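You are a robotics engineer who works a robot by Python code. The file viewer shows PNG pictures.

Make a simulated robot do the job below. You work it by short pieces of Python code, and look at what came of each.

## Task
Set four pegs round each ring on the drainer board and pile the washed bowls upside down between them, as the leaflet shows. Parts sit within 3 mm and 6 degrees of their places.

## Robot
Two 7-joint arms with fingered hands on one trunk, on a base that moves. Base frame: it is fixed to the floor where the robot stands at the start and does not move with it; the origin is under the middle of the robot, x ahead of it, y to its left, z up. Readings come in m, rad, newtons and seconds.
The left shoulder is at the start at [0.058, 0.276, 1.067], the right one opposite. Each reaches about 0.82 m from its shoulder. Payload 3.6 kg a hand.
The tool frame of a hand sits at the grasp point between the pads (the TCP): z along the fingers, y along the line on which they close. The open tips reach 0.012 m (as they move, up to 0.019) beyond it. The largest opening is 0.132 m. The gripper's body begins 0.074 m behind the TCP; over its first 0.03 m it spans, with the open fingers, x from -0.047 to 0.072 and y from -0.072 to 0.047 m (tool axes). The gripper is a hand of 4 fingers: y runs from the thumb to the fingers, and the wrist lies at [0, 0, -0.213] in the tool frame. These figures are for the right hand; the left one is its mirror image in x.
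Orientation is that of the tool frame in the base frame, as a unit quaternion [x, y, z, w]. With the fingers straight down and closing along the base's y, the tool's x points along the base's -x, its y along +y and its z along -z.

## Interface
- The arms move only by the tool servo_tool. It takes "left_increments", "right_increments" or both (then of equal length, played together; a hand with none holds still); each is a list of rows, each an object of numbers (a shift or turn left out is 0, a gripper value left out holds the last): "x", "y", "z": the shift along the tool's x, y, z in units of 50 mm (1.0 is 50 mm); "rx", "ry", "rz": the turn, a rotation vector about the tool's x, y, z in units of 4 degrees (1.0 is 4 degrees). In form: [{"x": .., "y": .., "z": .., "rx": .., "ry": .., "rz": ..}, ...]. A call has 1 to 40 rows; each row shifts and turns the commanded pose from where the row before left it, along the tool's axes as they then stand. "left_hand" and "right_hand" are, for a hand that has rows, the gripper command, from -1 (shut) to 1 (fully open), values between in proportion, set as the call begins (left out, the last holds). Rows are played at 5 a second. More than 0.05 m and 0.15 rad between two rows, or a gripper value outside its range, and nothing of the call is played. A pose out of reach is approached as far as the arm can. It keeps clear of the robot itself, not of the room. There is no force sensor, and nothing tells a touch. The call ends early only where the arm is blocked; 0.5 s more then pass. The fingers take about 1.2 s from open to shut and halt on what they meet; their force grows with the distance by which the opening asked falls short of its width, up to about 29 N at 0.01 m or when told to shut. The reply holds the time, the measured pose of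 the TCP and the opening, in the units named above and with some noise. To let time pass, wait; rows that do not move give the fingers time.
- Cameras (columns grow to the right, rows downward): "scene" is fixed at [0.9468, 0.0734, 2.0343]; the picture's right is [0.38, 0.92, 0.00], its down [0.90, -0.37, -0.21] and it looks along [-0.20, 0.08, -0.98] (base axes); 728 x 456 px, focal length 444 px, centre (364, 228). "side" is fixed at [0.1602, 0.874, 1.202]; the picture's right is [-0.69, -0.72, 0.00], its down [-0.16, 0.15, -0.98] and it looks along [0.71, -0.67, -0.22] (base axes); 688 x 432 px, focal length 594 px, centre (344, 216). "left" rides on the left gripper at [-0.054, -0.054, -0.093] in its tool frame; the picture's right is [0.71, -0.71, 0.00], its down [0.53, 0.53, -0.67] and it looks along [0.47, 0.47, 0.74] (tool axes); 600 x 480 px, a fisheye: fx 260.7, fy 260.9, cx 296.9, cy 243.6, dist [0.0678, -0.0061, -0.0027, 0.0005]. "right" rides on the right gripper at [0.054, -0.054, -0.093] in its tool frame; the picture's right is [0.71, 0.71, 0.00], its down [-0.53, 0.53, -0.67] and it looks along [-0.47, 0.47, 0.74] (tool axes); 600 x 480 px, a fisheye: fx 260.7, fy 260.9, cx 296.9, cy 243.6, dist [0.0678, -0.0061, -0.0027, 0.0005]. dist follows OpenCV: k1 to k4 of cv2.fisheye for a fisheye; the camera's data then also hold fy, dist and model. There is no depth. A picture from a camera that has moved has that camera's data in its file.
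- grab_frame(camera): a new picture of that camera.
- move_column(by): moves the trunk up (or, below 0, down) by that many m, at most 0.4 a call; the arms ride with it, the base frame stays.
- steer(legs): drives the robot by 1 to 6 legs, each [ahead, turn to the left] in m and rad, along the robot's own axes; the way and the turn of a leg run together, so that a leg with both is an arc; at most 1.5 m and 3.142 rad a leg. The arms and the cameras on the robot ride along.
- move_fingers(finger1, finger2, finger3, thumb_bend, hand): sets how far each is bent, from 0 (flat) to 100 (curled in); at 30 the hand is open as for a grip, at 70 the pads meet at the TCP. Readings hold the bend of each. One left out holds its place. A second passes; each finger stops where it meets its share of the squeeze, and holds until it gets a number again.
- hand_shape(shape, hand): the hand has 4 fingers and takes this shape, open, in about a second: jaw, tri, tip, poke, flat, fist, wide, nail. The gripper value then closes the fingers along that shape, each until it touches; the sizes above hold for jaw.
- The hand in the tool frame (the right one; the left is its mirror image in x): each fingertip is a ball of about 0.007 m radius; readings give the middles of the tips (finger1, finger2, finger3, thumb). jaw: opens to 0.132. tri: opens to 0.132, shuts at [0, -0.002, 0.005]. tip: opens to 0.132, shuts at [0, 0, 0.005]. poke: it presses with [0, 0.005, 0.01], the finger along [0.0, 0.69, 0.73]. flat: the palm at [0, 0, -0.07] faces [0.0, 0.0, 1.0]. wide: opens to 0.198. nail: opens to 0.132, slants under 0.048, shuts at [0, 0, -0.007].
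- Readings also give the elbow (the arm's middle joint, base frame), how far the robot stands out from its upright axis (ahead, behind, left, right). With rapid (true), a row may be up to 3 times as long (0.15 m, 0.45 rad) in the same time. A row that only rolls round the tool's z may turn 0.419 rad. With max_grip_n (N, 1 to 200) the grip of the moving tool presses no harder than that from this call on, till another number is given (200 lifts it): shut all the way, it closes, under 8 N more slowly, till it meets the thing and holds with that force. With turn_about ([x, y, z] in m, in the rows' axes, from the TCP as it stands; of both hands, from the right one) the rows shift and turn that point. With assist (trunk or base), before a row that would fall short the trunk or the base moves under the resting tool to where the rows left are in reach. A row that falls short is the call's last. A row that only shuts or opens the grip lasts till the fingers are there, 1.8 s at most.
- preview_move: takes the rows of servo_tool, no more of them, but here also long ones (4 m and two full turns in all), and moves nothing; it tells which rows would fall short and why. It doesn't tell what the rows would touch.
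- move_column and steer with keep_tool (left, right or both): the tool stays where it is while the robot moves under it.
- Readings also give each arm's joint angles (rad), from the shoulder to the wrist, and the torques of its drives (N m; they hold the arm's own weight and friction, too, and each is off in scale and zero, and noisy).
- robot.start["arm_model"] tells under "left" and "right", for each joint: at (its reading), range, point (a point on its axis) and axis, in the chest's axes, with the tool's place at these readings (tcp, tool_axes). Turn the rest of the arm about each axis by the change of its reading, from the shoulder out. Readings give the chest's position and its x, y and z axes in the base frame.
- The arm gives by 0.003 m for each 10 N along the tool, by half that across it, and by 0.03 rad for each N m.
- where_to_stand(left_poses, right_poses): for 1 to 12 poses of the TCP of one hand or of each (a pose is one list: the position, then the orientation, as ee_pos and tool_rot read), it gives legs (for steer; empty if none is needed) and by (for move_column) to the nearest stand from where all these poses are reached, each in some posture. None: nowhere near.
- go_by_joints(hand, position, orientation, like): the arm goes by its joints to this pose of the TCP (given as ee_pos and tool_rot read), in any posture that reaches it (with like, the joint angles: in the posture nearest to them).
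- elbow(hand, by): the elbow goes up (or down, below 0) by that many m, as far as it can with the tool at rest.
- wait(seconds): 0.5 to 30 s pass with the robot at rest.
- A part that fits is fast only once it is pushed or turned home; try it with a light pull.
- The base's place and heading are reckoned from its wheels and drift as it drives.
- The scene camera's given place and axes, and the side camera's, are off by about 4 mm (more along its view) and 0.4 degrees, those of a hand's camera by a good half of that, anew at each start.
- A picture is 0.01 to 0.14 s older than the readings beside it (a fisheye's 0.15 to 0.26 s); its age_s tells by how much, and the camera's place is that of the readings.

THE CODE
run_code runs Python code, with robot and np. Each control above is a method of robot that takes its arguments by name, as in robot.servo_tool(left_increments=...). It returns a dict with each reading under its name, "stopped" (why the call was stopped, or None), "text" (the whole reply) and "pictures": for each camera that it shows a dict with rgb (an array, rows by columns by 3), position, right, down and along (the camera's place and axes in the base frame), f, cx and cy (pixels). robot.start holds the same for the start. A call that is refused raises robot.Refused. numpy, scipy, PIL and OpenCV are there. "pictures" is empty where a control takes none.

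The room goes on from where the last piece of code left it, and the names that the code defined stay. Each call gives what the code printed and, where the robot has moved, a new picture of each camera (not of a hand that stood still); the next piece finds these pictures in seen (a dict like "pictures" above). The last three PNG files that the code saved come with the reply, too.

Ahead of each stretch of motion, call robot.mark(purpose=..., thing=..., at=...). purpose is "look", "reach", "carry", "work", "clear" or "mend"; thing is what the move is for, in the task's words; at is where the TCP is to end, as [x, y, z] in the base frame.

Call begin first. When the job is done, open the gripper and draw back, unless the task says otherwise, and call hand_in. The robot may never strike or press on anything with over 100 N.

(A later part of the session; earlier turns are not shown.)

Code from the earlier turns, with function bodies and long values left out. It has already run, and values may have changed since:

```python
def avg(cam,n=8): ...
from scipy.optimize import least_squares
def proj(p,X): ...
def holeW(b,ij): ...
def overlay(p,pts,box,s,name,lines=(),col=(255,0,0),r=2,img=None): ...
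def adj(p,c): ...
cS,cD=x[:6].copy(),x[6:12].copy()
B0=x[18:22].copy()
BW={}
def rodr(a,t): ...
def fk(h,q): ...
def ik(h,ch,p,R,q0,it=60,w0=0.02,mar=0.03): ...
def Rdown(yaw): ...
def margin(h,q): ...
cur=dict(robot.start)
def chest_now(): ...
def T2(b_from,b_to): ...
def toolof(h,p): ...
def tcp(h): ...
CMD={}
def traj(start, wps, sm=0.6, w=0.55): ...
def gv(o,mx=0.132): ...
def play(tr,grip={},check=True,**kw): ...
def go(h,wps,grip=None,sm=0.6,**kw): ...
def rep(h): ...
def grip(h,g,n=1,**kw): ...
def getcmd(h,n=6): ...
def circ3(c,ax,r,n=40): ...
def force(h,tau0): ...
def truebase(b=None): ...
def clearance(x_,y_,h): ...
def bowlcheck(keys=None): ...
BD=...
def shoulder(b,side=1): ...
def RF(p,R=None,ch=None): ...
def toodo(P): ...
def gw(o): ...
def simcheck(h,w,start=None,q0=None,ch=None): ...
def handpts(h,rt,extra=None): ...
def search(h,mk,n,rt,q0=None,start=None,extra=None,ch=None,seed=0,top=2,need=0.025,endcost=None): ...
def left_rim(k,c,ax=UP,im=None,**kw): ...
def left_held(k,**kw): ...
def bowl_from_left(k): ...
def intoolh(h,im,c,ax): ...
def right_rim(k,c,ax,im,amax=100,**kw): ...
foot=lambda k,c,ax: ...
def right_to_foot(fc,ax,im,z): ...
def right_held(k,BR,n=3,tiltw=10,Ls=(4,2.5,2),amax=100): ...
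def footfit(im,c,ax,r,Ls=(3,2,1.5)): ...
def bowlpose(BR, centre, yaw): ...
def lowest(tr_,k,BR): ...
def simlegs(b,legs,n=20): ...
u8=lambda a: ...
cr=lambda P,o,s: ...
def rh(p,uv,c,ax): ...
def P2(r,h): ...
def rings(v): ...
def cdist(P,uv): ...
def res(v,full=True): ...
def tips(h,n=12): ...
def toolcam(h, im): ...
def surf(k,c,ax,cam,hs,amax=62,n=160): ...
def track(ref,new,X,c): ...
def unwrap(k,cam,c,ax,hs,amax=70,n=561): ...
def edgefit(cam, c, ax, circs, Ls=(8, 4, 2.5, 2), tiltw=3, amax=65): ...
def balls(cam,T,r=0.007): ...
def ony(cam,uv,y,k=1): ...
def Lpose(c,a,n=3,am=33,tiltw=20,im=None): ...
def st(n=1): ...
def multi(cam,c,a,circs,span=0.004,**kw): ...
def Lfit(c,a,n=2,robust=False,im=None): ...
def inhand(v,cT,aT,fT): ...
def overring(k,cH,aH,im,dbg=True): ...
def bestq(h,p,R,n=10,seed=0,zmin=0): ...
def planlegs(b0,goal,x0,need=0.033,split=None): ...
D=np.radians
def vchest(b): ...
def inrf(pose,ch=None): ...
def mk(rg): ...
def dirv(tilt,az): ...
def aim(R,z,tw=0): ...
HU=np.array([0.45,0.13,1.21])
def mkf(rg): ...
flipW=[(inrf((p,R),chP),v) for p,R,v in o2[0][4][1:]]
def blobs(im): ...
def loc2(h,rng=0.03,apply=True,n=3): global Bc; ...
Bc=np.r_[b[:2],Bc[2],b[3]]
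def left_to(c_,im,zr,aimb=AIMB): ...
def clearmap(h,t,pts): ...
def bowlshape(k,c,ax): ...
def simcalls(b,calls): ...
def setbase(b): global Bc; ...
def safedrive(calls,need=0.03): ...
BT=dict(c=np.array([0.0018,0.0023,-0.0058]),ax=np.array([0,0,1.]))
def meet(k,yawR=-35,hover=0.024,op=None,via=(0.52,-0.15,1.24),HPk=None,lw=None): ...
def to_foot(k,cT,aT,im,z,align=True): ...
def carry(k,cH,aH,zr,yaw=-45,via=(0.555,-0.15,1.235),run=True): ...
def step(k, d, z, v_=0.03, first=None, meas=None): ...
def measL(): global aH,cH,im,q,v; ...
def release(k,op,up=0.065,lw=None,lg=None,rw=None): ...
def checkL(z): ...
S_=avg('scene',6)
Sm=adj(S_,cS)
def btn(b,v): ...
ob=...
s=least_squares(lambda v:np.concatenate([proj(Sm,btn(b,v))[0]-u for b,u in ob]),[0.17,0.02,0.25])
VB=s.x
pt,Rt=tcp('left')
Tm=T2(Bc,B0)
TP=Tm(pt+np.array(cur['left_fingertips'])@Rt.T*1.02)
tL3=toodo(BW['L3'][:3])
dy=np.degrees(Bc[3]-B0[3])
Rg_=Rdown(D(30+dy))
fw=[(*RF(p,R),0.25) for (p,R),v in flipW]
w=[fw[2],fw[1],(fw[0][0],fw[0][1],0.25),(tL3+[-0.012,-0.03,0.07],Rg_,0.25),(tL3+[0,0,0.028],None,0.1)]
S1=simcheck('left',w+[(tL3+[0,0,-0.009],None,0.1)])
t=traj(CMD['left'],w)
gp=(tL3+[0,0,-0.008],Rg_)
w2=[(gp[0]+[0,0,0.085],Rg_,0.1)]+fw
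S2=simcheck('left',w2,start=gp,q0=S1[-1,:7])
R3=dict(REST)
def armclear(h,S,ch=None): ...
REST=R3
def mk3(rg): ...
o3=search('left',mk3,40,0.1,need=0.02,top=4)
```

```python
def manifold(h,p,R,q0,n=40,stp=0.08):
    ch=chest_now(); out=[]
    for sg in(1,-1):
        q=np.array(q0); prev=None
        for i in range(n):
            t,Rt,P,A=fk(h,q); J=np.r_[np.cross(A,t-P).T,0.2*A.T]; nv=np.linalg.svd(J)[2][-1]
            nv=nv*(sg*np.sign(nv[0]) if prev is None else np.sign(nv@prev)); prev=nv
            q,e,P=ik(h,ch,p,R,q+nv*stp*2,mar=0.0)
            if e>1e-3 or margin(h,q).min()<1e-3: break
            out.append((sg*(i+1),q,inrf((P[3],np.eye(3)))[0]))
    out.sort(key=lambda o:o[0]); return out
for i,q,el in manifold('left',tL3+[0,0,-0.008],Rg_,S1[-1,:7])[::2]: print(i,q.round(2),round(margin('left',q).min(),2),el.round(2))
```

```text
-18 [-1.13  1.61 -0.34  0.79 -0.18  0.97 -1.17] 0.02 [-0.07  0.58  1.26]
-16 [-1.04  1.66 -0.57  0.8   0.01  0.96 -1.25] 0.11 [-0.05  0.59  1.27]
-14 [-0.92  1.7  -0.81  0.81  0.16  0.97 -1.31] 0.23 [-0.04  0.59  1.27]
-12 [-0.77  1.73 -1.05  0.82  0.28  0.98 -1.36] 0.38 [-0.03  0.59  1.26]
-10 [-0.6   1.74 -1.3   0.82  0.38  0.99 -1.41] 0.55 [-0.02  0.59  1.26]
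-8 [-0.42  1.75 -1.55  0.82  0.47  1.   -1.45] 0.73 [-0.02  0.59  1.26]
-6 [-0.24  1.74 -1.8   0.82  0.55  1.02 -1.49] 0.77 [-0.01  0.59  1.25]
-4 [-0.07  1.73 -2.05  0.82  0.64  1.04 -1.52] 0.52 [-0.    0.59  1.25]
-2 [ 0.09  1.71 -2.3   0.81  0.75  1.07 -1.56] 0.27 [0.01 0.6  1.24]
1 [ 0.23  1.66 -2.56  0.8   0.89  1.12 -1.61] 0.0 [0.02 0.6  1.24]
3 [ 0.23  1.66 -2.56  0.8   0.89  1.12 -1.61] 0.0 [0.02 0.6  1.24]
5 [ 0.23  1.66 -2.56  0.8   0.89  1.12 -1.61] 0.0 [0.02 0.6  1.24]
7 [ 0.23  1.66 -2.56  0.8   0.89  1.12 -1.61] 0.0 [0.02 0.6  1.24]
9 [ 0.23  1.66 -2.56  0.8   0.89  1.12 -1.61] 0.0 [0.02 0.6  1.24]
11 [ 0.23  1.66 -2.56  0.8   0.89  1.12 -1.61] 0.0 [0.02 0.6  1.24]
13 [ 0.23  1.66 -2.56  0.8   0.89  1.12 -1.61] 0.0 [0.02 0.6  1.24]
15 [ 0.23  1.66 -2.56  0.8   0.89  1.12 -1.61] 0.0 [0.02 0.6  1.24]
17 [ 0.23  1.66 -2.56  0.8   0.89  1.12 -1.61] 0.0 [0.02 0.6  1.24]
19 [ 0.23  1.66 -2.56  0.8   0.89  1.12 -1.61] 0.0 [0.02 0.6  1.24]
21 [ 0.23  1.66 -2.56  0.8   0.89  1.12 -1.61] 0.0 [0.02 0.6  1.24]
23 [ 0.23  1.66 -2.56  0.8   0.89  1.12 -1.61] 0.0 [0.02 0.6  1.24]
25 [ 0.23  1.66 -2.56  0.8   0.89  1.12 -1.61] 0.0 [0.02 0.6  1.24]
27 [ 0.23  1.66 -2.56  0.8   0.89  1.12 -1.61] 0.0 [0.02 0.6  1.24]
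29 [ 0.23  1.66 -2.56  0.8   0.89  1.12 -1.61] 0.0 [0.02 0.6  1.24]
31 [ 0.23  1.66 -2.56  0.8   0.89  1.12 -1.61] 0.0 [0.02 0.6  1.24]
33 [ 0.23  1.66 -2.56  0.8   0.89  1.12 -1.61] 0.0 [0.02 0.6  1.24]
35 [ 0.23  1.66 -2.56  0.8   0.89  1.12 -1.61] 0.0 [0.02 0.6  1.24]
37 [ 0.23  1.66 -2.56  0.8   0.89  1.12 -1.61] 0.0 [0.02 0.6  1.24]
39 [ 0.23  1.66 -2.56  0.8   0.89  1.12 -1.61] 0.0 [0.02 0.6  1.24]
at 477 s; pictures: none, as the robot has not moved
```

```python
w=[(*RF(flipW[2][0][0]+[0,0,0.015],flipW[2][0][1]),0.25),fw[1],(fw[0][0],fw[0][1],0.25),(tL3+[-0.012,-0.03,0.085],Rg_,0.25),(tL3+[0,0,0.045],None,0.1)]
t=traj(CMD['left'],w); print(len(t)); S1=simcheck('left',w); armclear('left',S1)
robot.mark(purpose='reach',thing='third large bowl',at=[float(x) for x in tL3])
go('left',w); print(cur['left_joint angles'],margin('left',np.array(cur['left_joint angles'])).round(2))
im,c_,a_,e=left_rim('L',tL3,tiltw=30,Ls=(14,9,4,2.5))
overlay(im,e,(0,0,600,400),2,'r.png',r=1,lines=[proj(im,circ3(c_,a_,BD['L']['R'],100))]);
```

```text
39
left margin 0.00 step 0.24 err 0.000 [ 0.36  1.82 -2.57  0.87  0.71  1.13 -1.57] elbow min z 1.06
{'pileL': 0.044, 'pegs': 0.055}
left tcp [1.0599 0.4676 0.9663] err mm [-1.4  1.7  0.9] rot err deg [ 0.04  0.17 -0.04] open 0.1868 t 485.8
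[0.178, 1.836, -2.339, 0.869, 0.653, 1.119, -1.552] [1.33 0.73 0.23 0.83 2.21 0.89 1.45]
rim [1.0591 0.4666 0.9205] in tool [ 1.1 -0.6 45.8] axis deg [0.1 0.3] R 0.0767 112 0.13
at 486 s; pictures: scene, left, side, r.png
```

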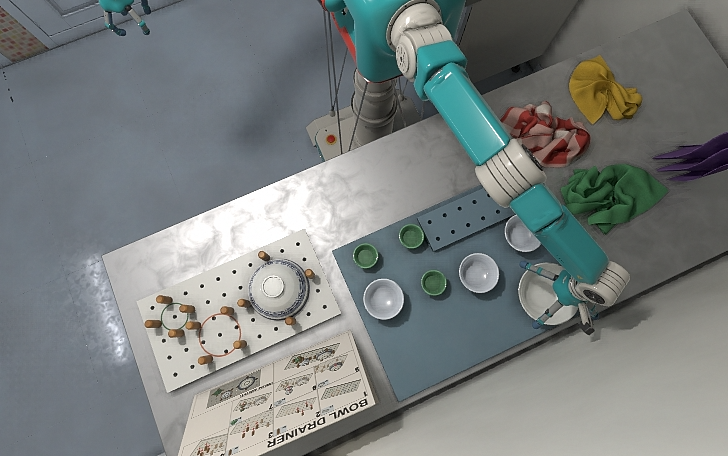

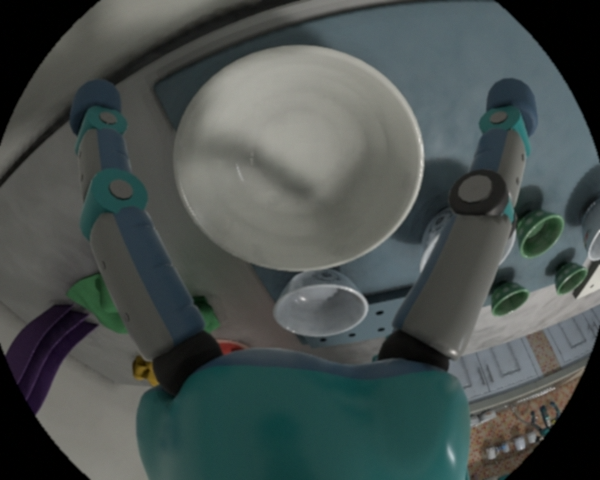

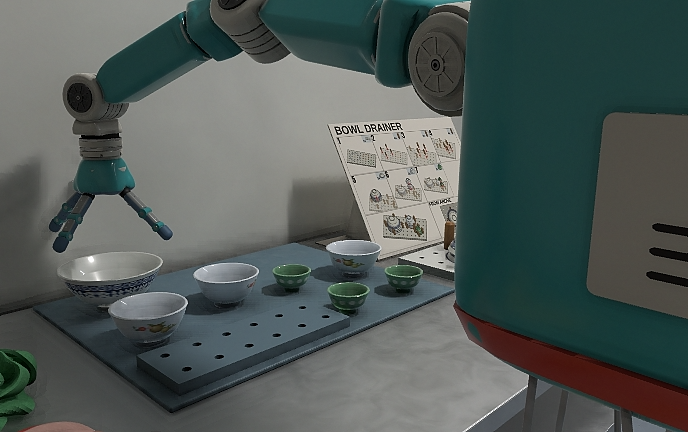

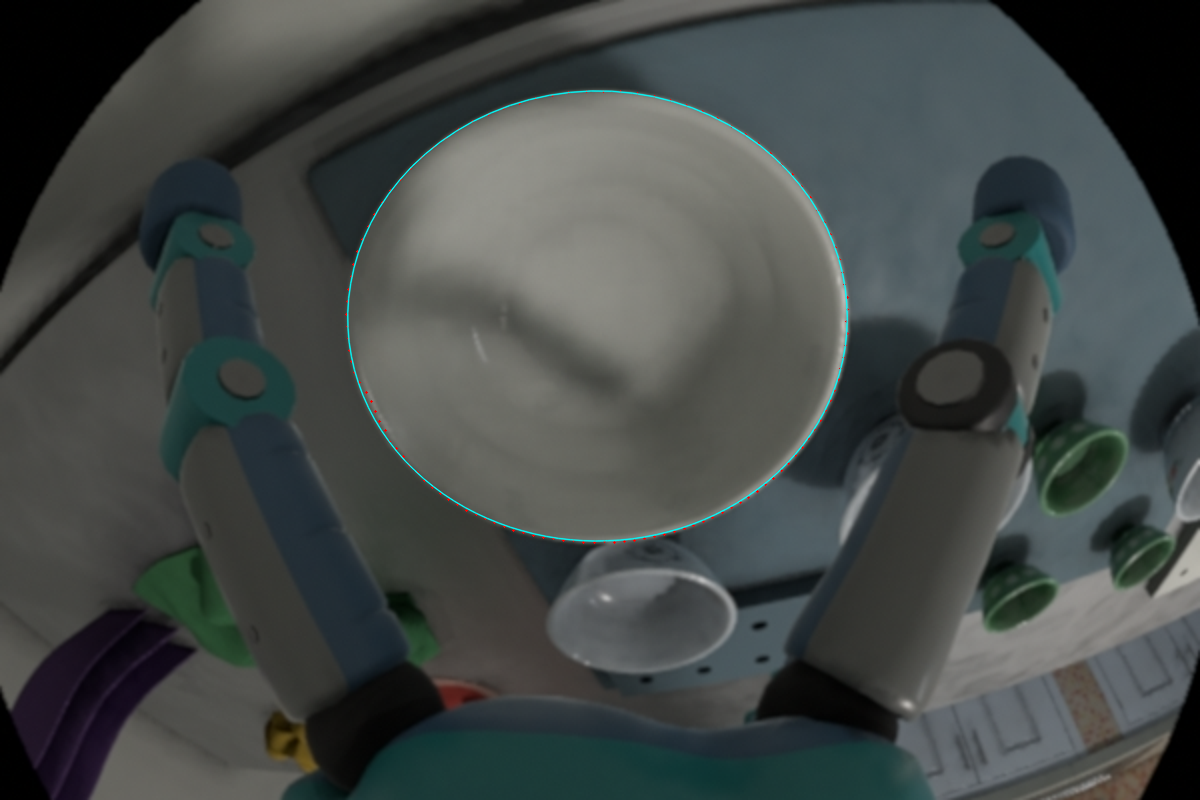

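```python
print('map error mm',((c_-tL3)*1e3).round(1))
pg_=left_to(c_,im,-0.0088,np.array([0.0015,0.002,0]))
go('left',[(pg_,None,0.07)],grip=gw(0.176))
im,c_,a_,e=left_rim('L',c_,tiltw=30,Ls=(4,2.5))
grip('left',gw(0.125),n=7); print((np.array(cur['left_fingertips'])*1e3).round(1).tolist())
im,c_,a_,e=left_rim('L',c_,tiltw=10,Ls=(4,2.5)); pt,Rt=toolof('left',im); BT=dict(c=Rt.T@(c_-pt),ax=Rt.T@a_)
robot.mark(purpose='carry',thing='third large bowl',at=[float(x) for x in RF(HU)[0]])
go('left',[(pg_+[0,0,0.003],None,0.008),(pg_+[0,0,0.013],None,0.02)],check=False)
BT2=left_held('L'); print((np.array(cur['left_fingertips'])*1e3).round(1).tolist(),cur['left_joint angles'])
REST={k:v for k,v in REST.items() if k!='L3'}
p0,R0=CMD['left']; fw=[(*RF(p+[0,0,0.015*(i==2)],R),0.2) for i,((p,R),v) in enumerate(flipW)]
w=[(p0+[0,0,0.075],R0,0.1)]+fw; t=traj(CMD['left'],w[:-1],0.8); print(len(t)); S1=simcheck('left',w); armclear('left',S1)
clearmap('left',t[4:],np.r_[handpts('left',0.085),bowlshape('L',BT['c'],np.array([0,0,1.]))])
```

```text
map error mm [-2.3  0.7  0. ]
left tcp [1.0623 0.4636 0.9121] err mm [-0.4 -0.3  1.2] rot err deg [ 0.16  0.17 -0.09] open 0.1752 t 487.4
rim [1.0604 0.4669 0.9197] in tool [ 0.2  3.8 -7.6] axis deg [0.1 0.3] R 0.0767 32 0.24
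left tcp [1.0617 0.4633 0.914 ] err mm [-1.1 -0.5  3.1] rot err deg [ 0.37 -0.16 -0.02] open 0.1491 t 489.9
[[-84.2, 0.1, -2.9], [-0.3, 82.2, -1.5], [77.6, 0.4, 1.5], [-0.6, -77.5, 0.5]]
rim [1.0604 0.4663 0.9209] in tool [-0.3  3.3 -6.9] axis deg [-0.   0.1] R 0.0767 45 0.16
left tcp [1.0608 0.4632 0.9248] err mm [-2.  -0.6  0.9] rot err deg [-0.01  0.3   0.04] open 0.1503 t 492.1
rim [1.0596 0.4661 0.9312] in tool [-0.2  3.1 -6.4] axis deg [-0.4  0.6] R 0.0767 40 0.19
[[-84.2, 0.1, -2.9], [0.1, 81.3, -0.4], [77.6, 0.4, 1.5], [0.6, -76.5, 1.1]] [0.03, 1.747, -2.18, 0.824, 0.674, 1.072, -1.536]
39
left margin 0.19 step 0.13 err 0.000 [ 0.7   0.45 -0.85  1.44  0.69  1.43 -0.63] elbow min z 1.02
{'pileL': 0.044, 'pegs': 0.055}
{'M2': 0.049, 'pileL': 0.04}
at 492 s; pictures: scene, left, side
```

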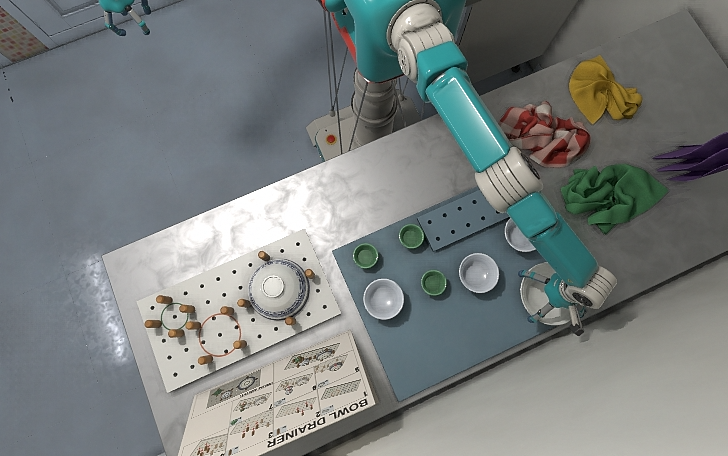

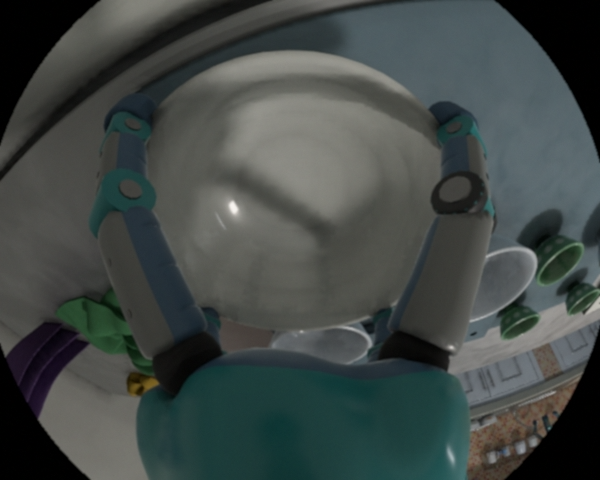

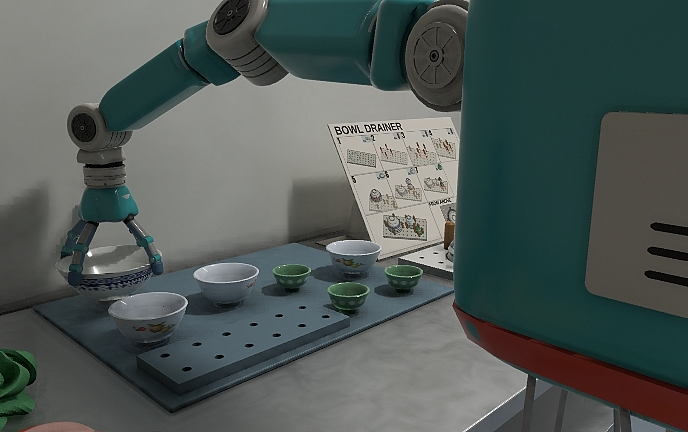

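```python
go('left',w[:-1],sm=0.8); print(cur['left_joint angles'],cur['left_elbow'])
BT2=left_held('L'); TT=np.array(cur['left_fingertips'])*1e3; print(TT.round(1).tolist())
if np.abs(TT[:,:2]).max(1).mean()>78.5:
    go('left',w[-1:],sm=0.8); print(cur['left_joint angles'],cur['left_elbow']); BT2=left_held('L')
DPA=0.043
L=planlegs(truebase(),np.array([0.143,-0.11,D(22)]),[[0.3,D(-10)],[0.2,D(0)],[-0.02,D(60)],[0,D(62)]],split=[[0,1],[2],[3]],need=0.038)
```

```text
left tcp [ 0.5119 -0.0749  1.1769] err mm [-4.2  0.9  1.1] rot err deg [-0.09  0.12 -0.16] open 0.1485 t 501.2
[0.592, 1.107, -0.815, 1.419, 0.531, 1.422, -0.18] [0.7483, 0.2042, 1.1154]
rim [ 0.5156 -0.0717  1.174 ] in tool [-0.4  2.9 -4.9] axis deg [-0.4  1.3] R 0.0767 19 0.27
[[-84.4, 0.0, -1.8], [0.1, 81.3, -0.4], [77.6, 0.4, 1.5], [0.7, -78.6, 1.1]]
left tcp [ 0.3318 -0.0527  1.2098] err mm [-1.5 -0.2 -0.2] rot err deg [ 0.06 -0.   -0.22] open 0.1482 t 503.7
[0.658, 0.414, -0.773, 1.449, 0.62, 1.388, -0.576] [0.5757, 0.1485, 1.006]
rim [ 0.3337 -0.0498  1.2048] in tool [ 0.2  3.1 -5.2] axis deg [-1.1  0.6] R 0.0767 37 0.19
[[np.float64(0.344), np.float64(-5.7)], [np.float64(0.203), np.float64(-2.7)]] -> [ 0.176 -0.129] -97.8 min clear 0.038
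[[np.float64(-0.104), np.float64(58.6)]] -> [ 0.115 -0.067] -39.2 min clear 0.038
[[np.float64(0.012), np.float64(61.2)]] -> [ 0.143 -0.11 ] 22.0 min clear 0.041
at 504 s; pictures: scene, left, side
```

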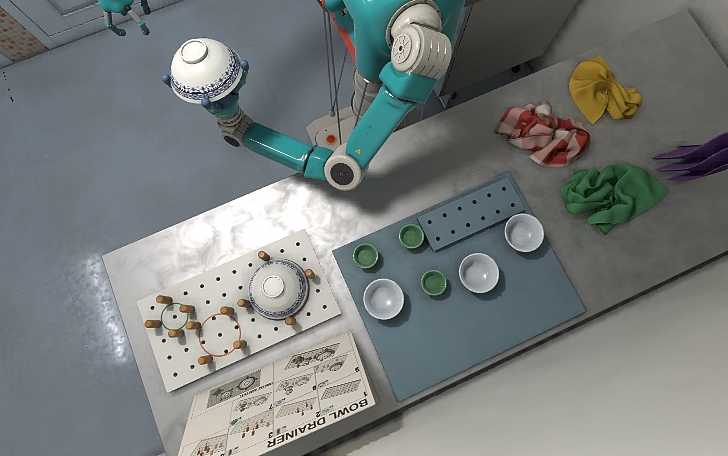

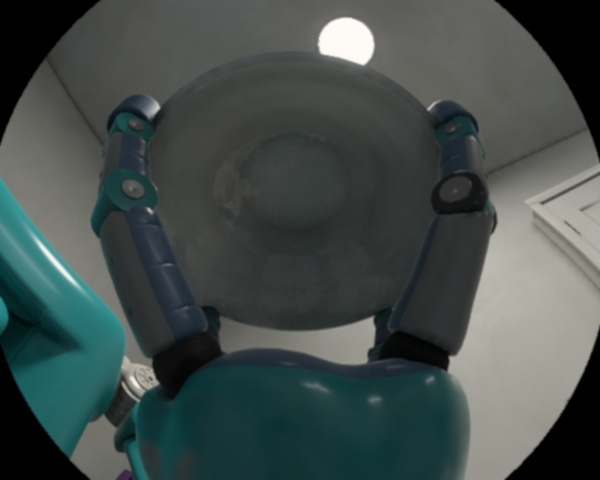

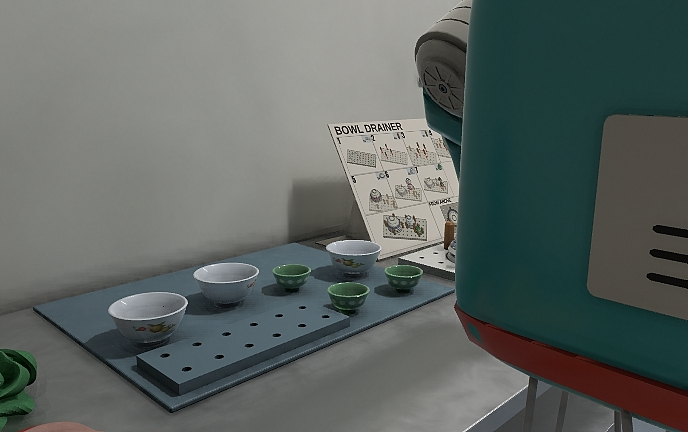

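```python
simcalls(truebase(),[[[0.2,D(-4)],[0.29,D(-10)]],[[-0.055,D(60)]],[[0,D(65)]]])
simcalls(truebase(),[[[0.2,D(-3.5)],[0.3,D(-9)]],[[-0.065,D(58)]],[[0.01,D(65)]]])
```

```text
[[0.2, -4.0], [0.29, -10.0]] -> [ 0.168 -0.071] -103.4 min clear 0.033
[[-0.055, 60.0]] -> [ 0.124 -0.051] -43.4 min clear 0.037
[[0.0, 65.0]] -> [ 0.142 -0.096] 21.6 min clear 0.038
[[0.2, -3.5], [0.3, -9.0]] -> [ 0.171 -0.081] -101.9 min clear 0.035
[[-0.065, 58.0]] -> [ 0.125 -0.051] -43.9 min clear 0.035
[[0.01, 65.0]] -> [ 0.152 -0.098] 21.1 min clear 0.033
at 504 s; pictures: none, as the robot has not moved
```

```python
safedrive([[[0.2,D(-3.5)],[0.30,D(-10.5)]]])
def turnplan(dth,need=0.038,a0=0.0):
    for a in np.arange(a0,-0.13,-0.005):
        b,m=simlegs(truebase(),np.array([[a,dth]]))
        if m>=min(need,clearance(*truebase())-0.001): return [[a,dth]]
    raise RuntimeError('no turn')
c=turnplan(D(-43)-truebase()[2]); simcalls(truebase(),[c]); safedrive([c]); setbase(truebase()+[0,-0.003,-0.015])
c=turnplan(D(21)-truebase()[2],need=0.034,a0=0.015); simcalls(truebase(),[c]); safedrive([c])
BT2=left_held('L'); im,b=loc2('right'); print(np.linalg.norm(shoulder(truebase(),-1)-holeW(B0,np.array([[2,2]]))[0][:2]))
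```

```text
expected [ 0.1683 -0.0811 -1.8051] min clearance 0.033 odometry [ 0.1687 -0.0589 -1.7935]
[[-0.07, 59.8]] -> [ 0.121 -0.025] -43.0 min clear 0.038
expected [ 0.1211 -0.0249 -0.7505] min clearance 0.038 odometry [ 0.1208 -0.0328 -0.7161]
[[0.01, 62.9]] -> [ 0.147 -0.081] 21.0 min clear 0.038
expected [ 0.1468 -0.081   0.3665] min clearance 0.038 odometry [ 0.1454 -0.0862  0.3961]
rim [0.4994 0.1905 1.2021] in tool [ 0.4  3.3 -7.6] axis deg [0.7 0.7] R 0.0767 15 0.4
right holes 20 0.73 [ 0.6639 -0.0199  0.8702  0.0057] was [ 0.6651 -0.0354  0.8674 -0.0109] base [ 0.1457 -0.0928  0.3795]
base [ 0.1457 -0.0928] 21.7 clearance 0.038
0.5588342831203964
at 515 s; pictures: scene, right, left, side
```

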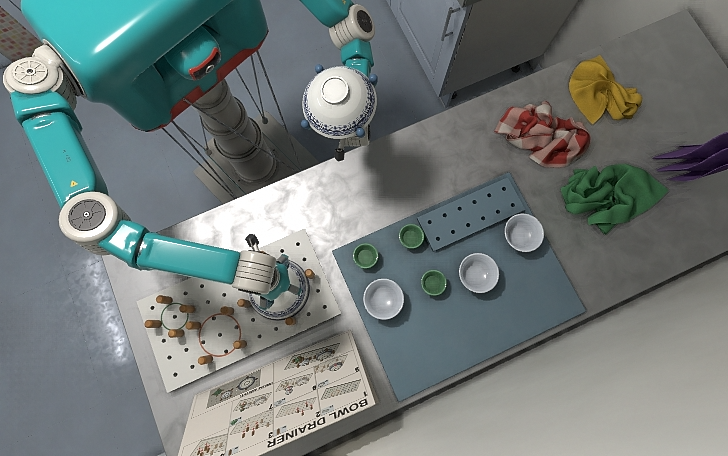

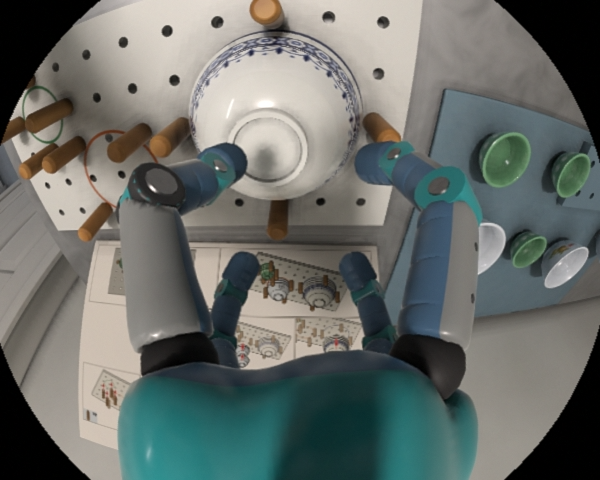

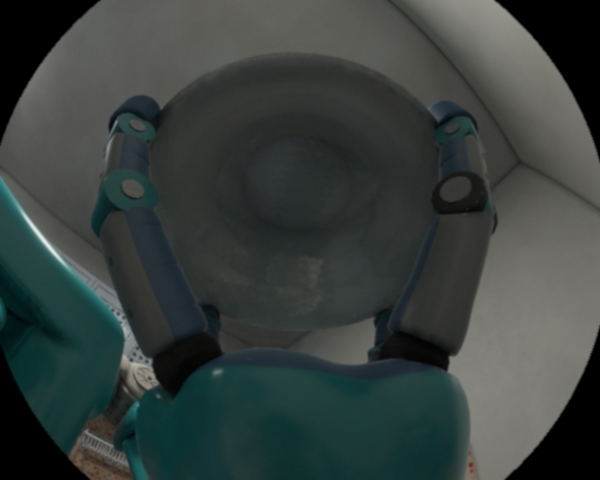

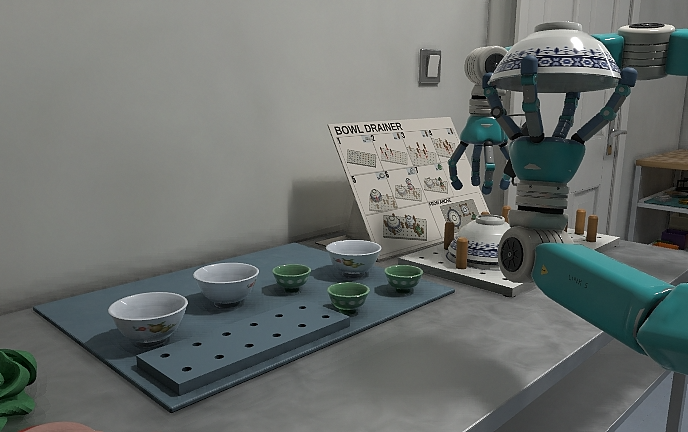

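```python
CMD['left']=getcmd('left'); CMD['right']=getcmd('right'); BT=dict(c=np.array([0.0002,0.003,-0.0052]),ax=np.array([0,0,1.]))
tl,tr,f=meet('L')
robot.mark(purpose='reach',thing="third large bowl's foot, to take it over",at=[float(x) for x in f])
play({'left':tl,'right':tr},{'right':gv(0.068)}); rep('left'); rep('right')
pl,Rl=tcp('left'); pt,Rt=tcp('right'); cT,aT,im,cam=Lfit(Rt.T@(pl+Rl@BT['c']-pt),Rt.T@Rl[:,2],robust=True,n=3)
f_=cT+aT*0.0651; assert np.hypot(*f_[:2])<0.008 and 0.018<f_[2]<0.03
p,R,cw,aw=to_foot('L',cT,aT,im,0.002)
go('right',[(p,R,0.03)],grip=gv(0.062)); tau0=np.array(cur['right_joint torques'])
pt,Rt=tcp('right'); cT,aT,im,cam=Lfit(Rt.T@(cw-pt),Rt.T@aw,robust=True,n=3)
```

```text
left margin 0.43 step 0.08 err 0.000 [ 0.78  0.16 -0.84  1.01  0.56  1.57 -0.56] elbow min z 1.01
right margin 0.30 step 0.08 err 0.000 [ 2.    0.38 -1.26  0.99  2.   -1.65  0.5 ] elbow min z 1.26
[0.246 0.231 0.208 0.185 0.164 0.131 0.112 0.101 0.08  0.063 0.042 0.04  0.034 0.032 0.029 0.025 0.024]
left tcp [0.5577 0.125  1.1653] err mm [-0.2  1.2  0.3] rot err deg [0.09 0.15 0.04] open 0.1484 t 519.7
right tcp [0.5615 0.1085 1.2485] err mm [ 1.6 -1.4  0.5] rot err deg [ 0.03  0.   -0.12] open 0.0683 t 519.7
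rim [-1.   0.4 91.8] foot [-0.6  2.1 26.8] [0.4 1.5] 157 0.15 tips [[41.2, 1.0, 5.2], [-0.7, 41.8, 4.8], [-41.1, -0.1, 4.4], [0.6, -40.9, 5.3]] 519.7
right tcp [0.5611 0.1142 1.2239] err mm [-0.3 -0.3  0.4] rot err deg [-0.02  0.39 -0.12] open 0.0618 t 522.0
rim [ 0.1  1.6 66.4] foot [0.3 1.5 1.3] [ 0.1 -0.1] 157 0.13 tips [[36.7, 0.8, 4.5], [-0.5, 37.1, 5.3], [-36.7, 0.1, 5.1], [-0.8, -37.8, 5.1]] 522.0
at 522 s; pictures: scene, right, left, side
```

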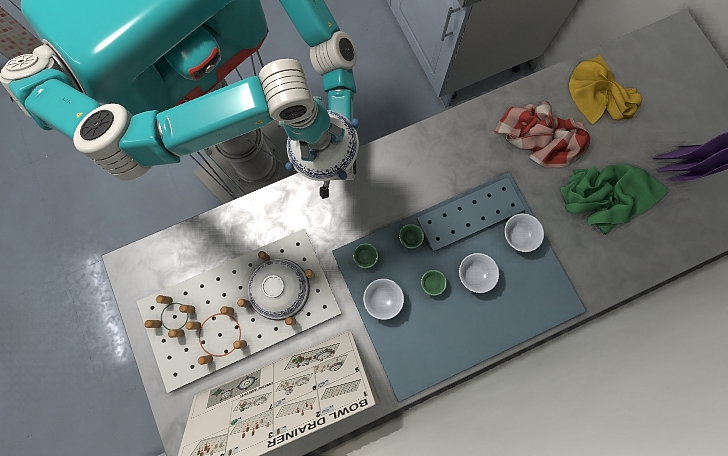

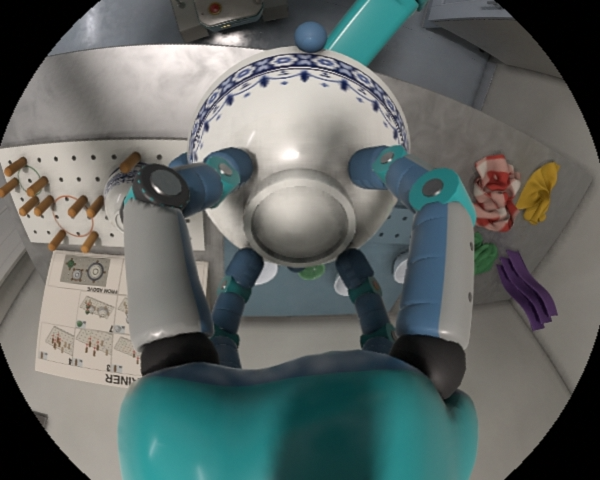

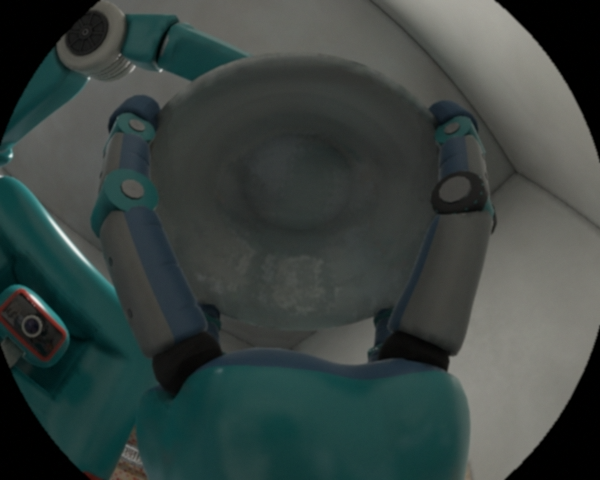

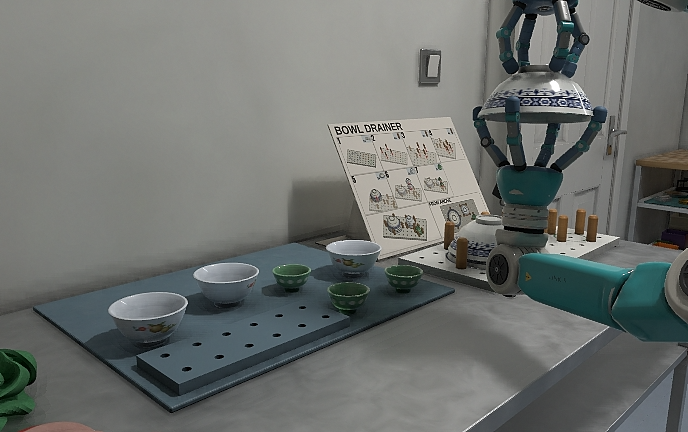

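```python
p0,R0=CMD['right']; f_=cT+aT*0.0651; dv=f_-np.array([0.0015,-0.0002,0.0014])
play({'right':[(p0+R0@dv,R0)]},check=False)
play({'right':[(p0+R0@dv,R0)]*7},{'right':gv(0.025)},check=False); rep('right')
cT,aT,im,cam=Lfit(cT-dv,aT); print(force('right',tau0),cur['right_bend'])
ref=cam; XT=surf('L',cT,aT,ref,np.arange(0.009,0.033,0.001),amax=55); fT=cT+aT*0.0651
TT=np.abs(np.array(cur['right_fingertips'])[:,:2]).max(1); assert 0.028<TT.mean()<0.033 and fT[2]<0.0024
robot.mark(purpose='clear',thing='third large bowl, left hand lets go',at=[float(x) for x in CMD['left'][0]])
pl,Rl=CMD['left']; play({'left':[(pl,Rl)]*3+traj((pl,Rl),[(pl-Rl[:,2]*0.006,None,0.008)])},{'left':gw(0.172)},check=False); im,v=st()
```

```text
right tcp [0.5636 0.114  1.2234] err mm [ 0.2 -1.1 -0.1] rot err deg [-0.01  0.33  0.22] open 0.0468 t 525.2
rim [ 1.5  0.6 67. ] foot [1.4 0.6 1.9] [-0.   0.1] 148 0.15 tips [[28.8, -0.1, 3.8], [-0.7, 31.2, 4.7], [-31.8, 0.1, 4.1], [0.2, -30.1, 4.8]] 525.2
[-0.7278 -0.101  -0.4674] [56.0, 56.0, 56.0, 56.0]
shift [0.   0.   0.27] turn [ 0.06 -0.17  0.48] 0.11 tips [[28.8, -0.1, 3.8], [0.1, 30.4, 5.1], [-31.8, 0.1, 4.1], [0.2, -30.1, 4.8]] 528.5 0.34
at 528 s; pictures: scene, right, left, side
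```

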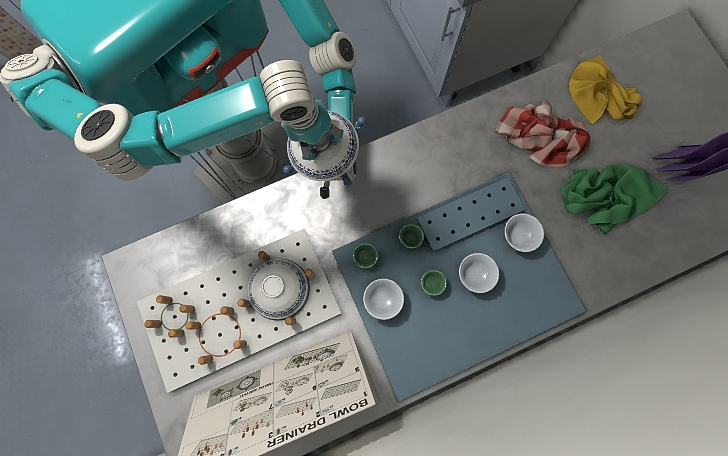

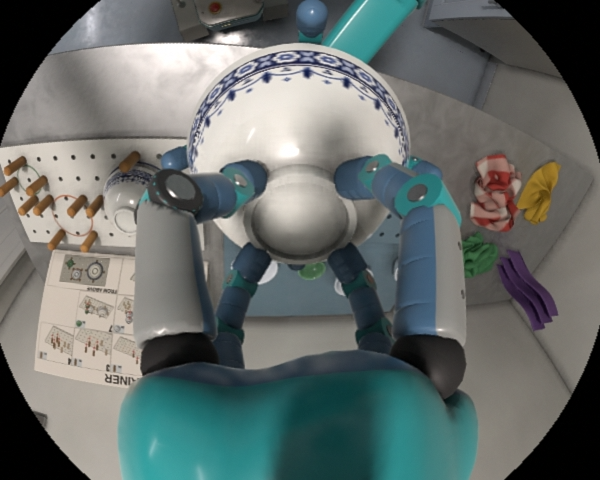

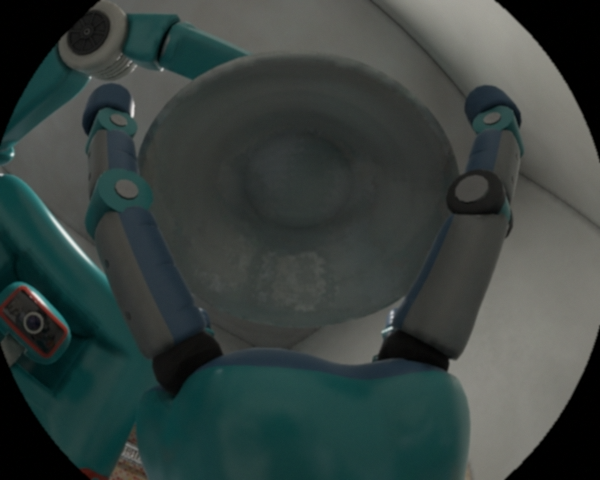

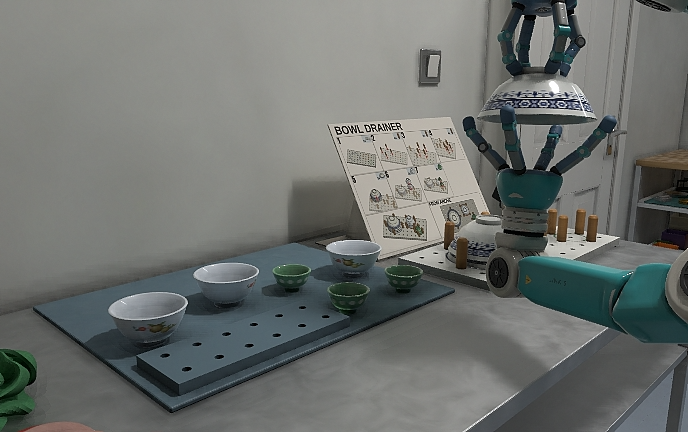

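```python
im_,b=loc2('right',rng=0.02)
cH,aH=inhand(v,cT,aT,fT); carry('L',cH,aH,0.940)
d=measL()
if np.hypot(*d[:2])>0.003: d=step('L',d,0.064,0.02,meas=measL)
assert np.hypot(*d[:2])<0.003
d=step('L',d-[-0.0007,-0.0002,0],0.038,0.03,first=0.003,meas=measL); tau0=np.array(cur['right_joint torques'])
```

```text
right holes 11 0.09 [ 0.666  -0.0232  0.8682  0.0016] was [ 0.6639 -0.0199  0.8674  0.0057] base [ 0.1434 -0.0922  0.3838]
base [ 0.1434 -0.0922] 22.0 clearance 0.04
right margin 0.22 step 0.05 err 0.000 [ 1.52  0.74 -1.49  1.09  1.74 -1.41  0.2 ] elbow min z 1.26
gap to left [0.027 0.026 0.025 0.026 0.028 0.022 0.023 0.027 0.03  0.029 0.034 0.049 0.066 0.081 0.097 0.115 0.12  0.13  0.143 0.157]
{'pileL': 0.016, 'pegs': 0.029}
right tcp [ 0.7564 -0.1142  1.0064] err mm [-1.  -0.5 -0.8] rot err deg [-0.03  0.07 -0.02] open 0.0468 t 534.4
shift [0.03 0.03 0.36] turn [-0.06 -0.03  0.84] 0.19 tips [[28.8, -0.1, 3.8], [0.1, 30.4, 5.1], [-31.8, 0.1, 4.1], [0.2, -30.1, 4.8]] 534.4 0.36
holes 14 0.07 bowl-ring mm [ 1.6 -2.3 68.9] tilt [ 0.1 -0. ] by arm alone [-0.3  0.5 71.7]
right tcp [ 0.7544 -0.1133  0.9766] err mm [-0.8 -1.7  0.3] rot err deg [-0.07  0.   -0.09] open 0.0473 t 536.7
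shift [0.11 0.05 0.37] turn [-0.04 -0.15  0.9 ] 0.24 tips [[30.0, 0.0, 4.7], [0.1, 30.4, 5.1], [-31.8, 0.1, 4.1], [0.2, -30.1, 4.8]] 536.7 0.34
holes 15 0.09 bowl-ring mm [-1.1 -0.1 39.7] tilt [-0.1  0. ] by arm alone [-2.3  1.3 41.9]
at 537 s; pictures: scene, right, side
```

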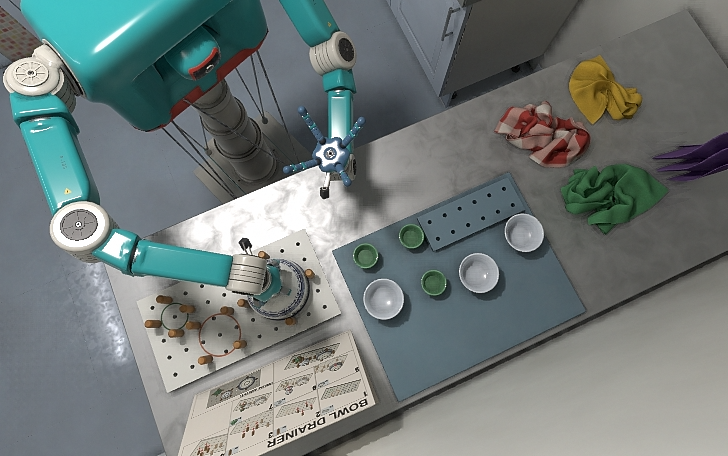

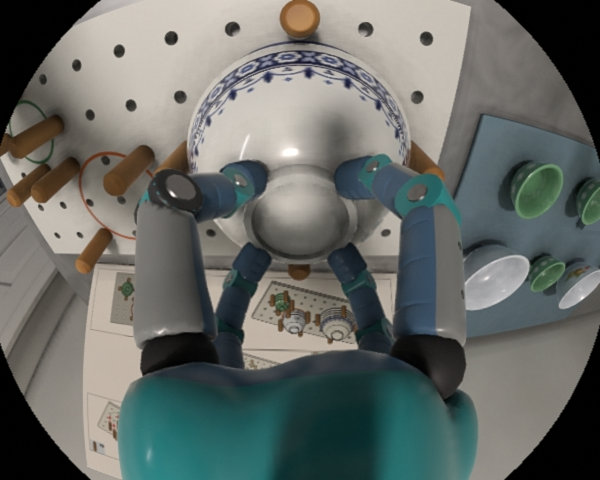

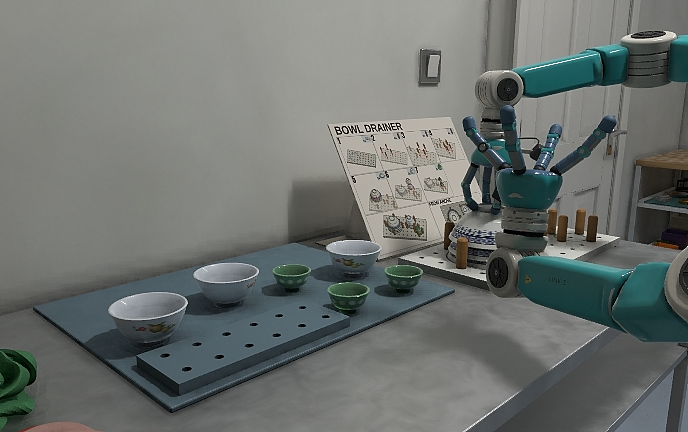

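```python
d=step('L',d-[-0.0003,-0.0002,0],0.027,0.014,meas=measL); print(force('right',tau0))
```

```text
right tcp [ 0.7561 -0.1124  0.9667] err mm [ 0.1 -0.6  3. ] rot err deg [ 0.09 -0.21 -0.1 ] open 0.0477 t 538.8
shift [ 0.22  0.07 -0.1 ] turn [-0.11 -0.24  0.9 ] 0.27 tips [[30.0, 0.0, 4.7], [0.1, 30.4, 5.1], [-30.2, 0.2, 4.9], [0.5, -29.2, 5.1]] 538.8 0.66
holes 15 0.16 bowl-ring mm [-0.6  0.6 30.1] tilt [-0.4 -0.1] by arm alone [-0.2  2.5 32.4]
[1.9199 3.2846 9.0088]
at 539 s; pictures: scene, right, side
```

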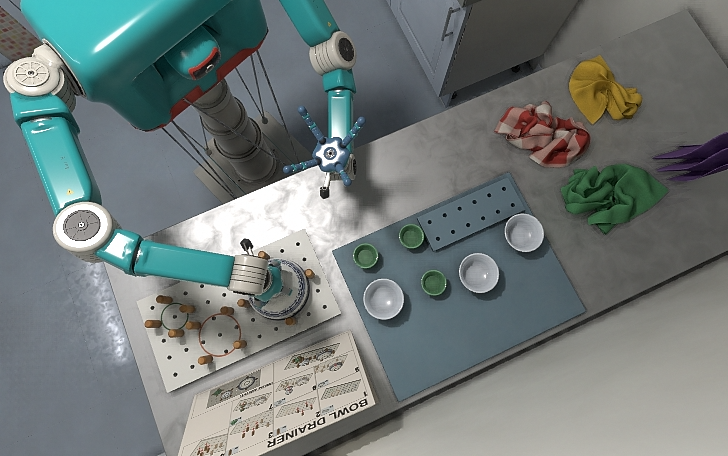

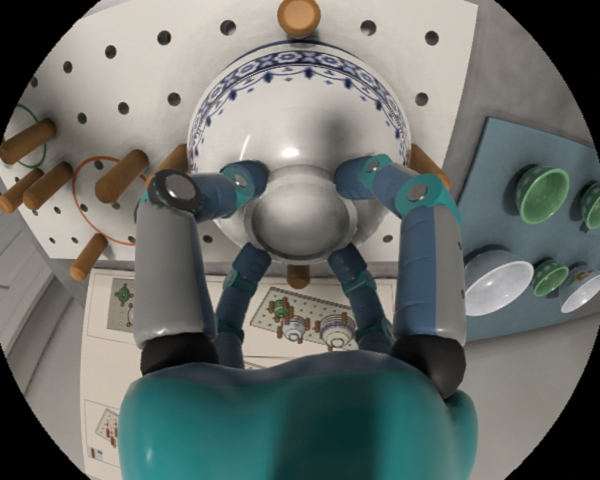

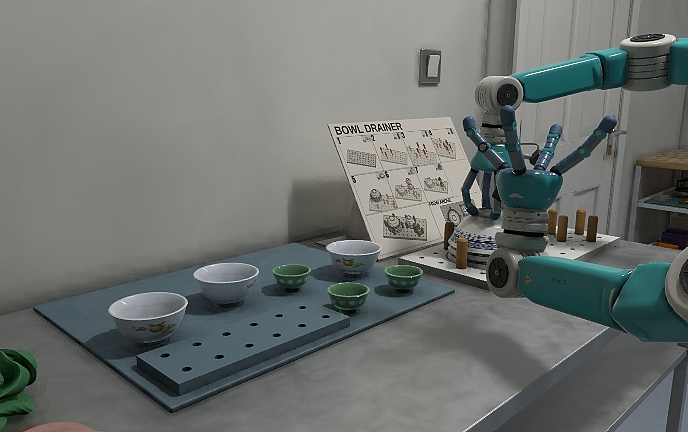

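```python
lw=[(*RF(HU,inrf(CMD['left'])[1]),0.08)]; simcheck('left',lw)
release('L',0.056,up=0.075,lw=lw,lg=gw(0.122)) if False else None
p0,R0=CMD['right']
release('L',0.066,up=0.075,lw=lw,lg=gw(0.122)); q=checkL(0.030); im,b=loc2('right')
REST['pileL'][2]=0.965; print(REST.keys())
S_=avg('scene',6); bowlcheck(['M1','M2','M3','G1','G2','G3'])
```

```text
left margin 0.42 step 0.08 err 0.000 [ 0.66  0.4  -0.77  1.43  0.61  1.39 -0.57] elbow min z 1.01
right tcp [ 0.7551 -0.1128  1.0397] err mm [-0.8 -1.   1. ] rot err deg [ 0.01 -0.18 -0.08] open 0.0667 t 542.1
placed [-1.1  0.4 30.1] tilt [ 0.1 -0. ] 155 0.17 holes 17 0.09
right holes 21 0.35 [ 0.6662 -0.0202  0.8705  0.0018] was [ 0.666  -0.0232  0.8674  0.0016] base [ 0.1439 -0.0949  0.3834]
base [ 0.1439 -0.0949] 22.0 clearance 0.039
dict_keys(['G1', 'G2', 'G3', 'M1', 'M2', 'M3', 'pileL'])
bowl shifts mm {'M1': [-0.0, -0.0], 'M2': [0.0, 0.0], 'M3': [0.0, -0.0], 'G1': [0.2, -0.1], 'G2': [0.2, -0.3], 'G3': [0.1, -0.3]}
at 542 s; pictures: scene, right, left, side
```

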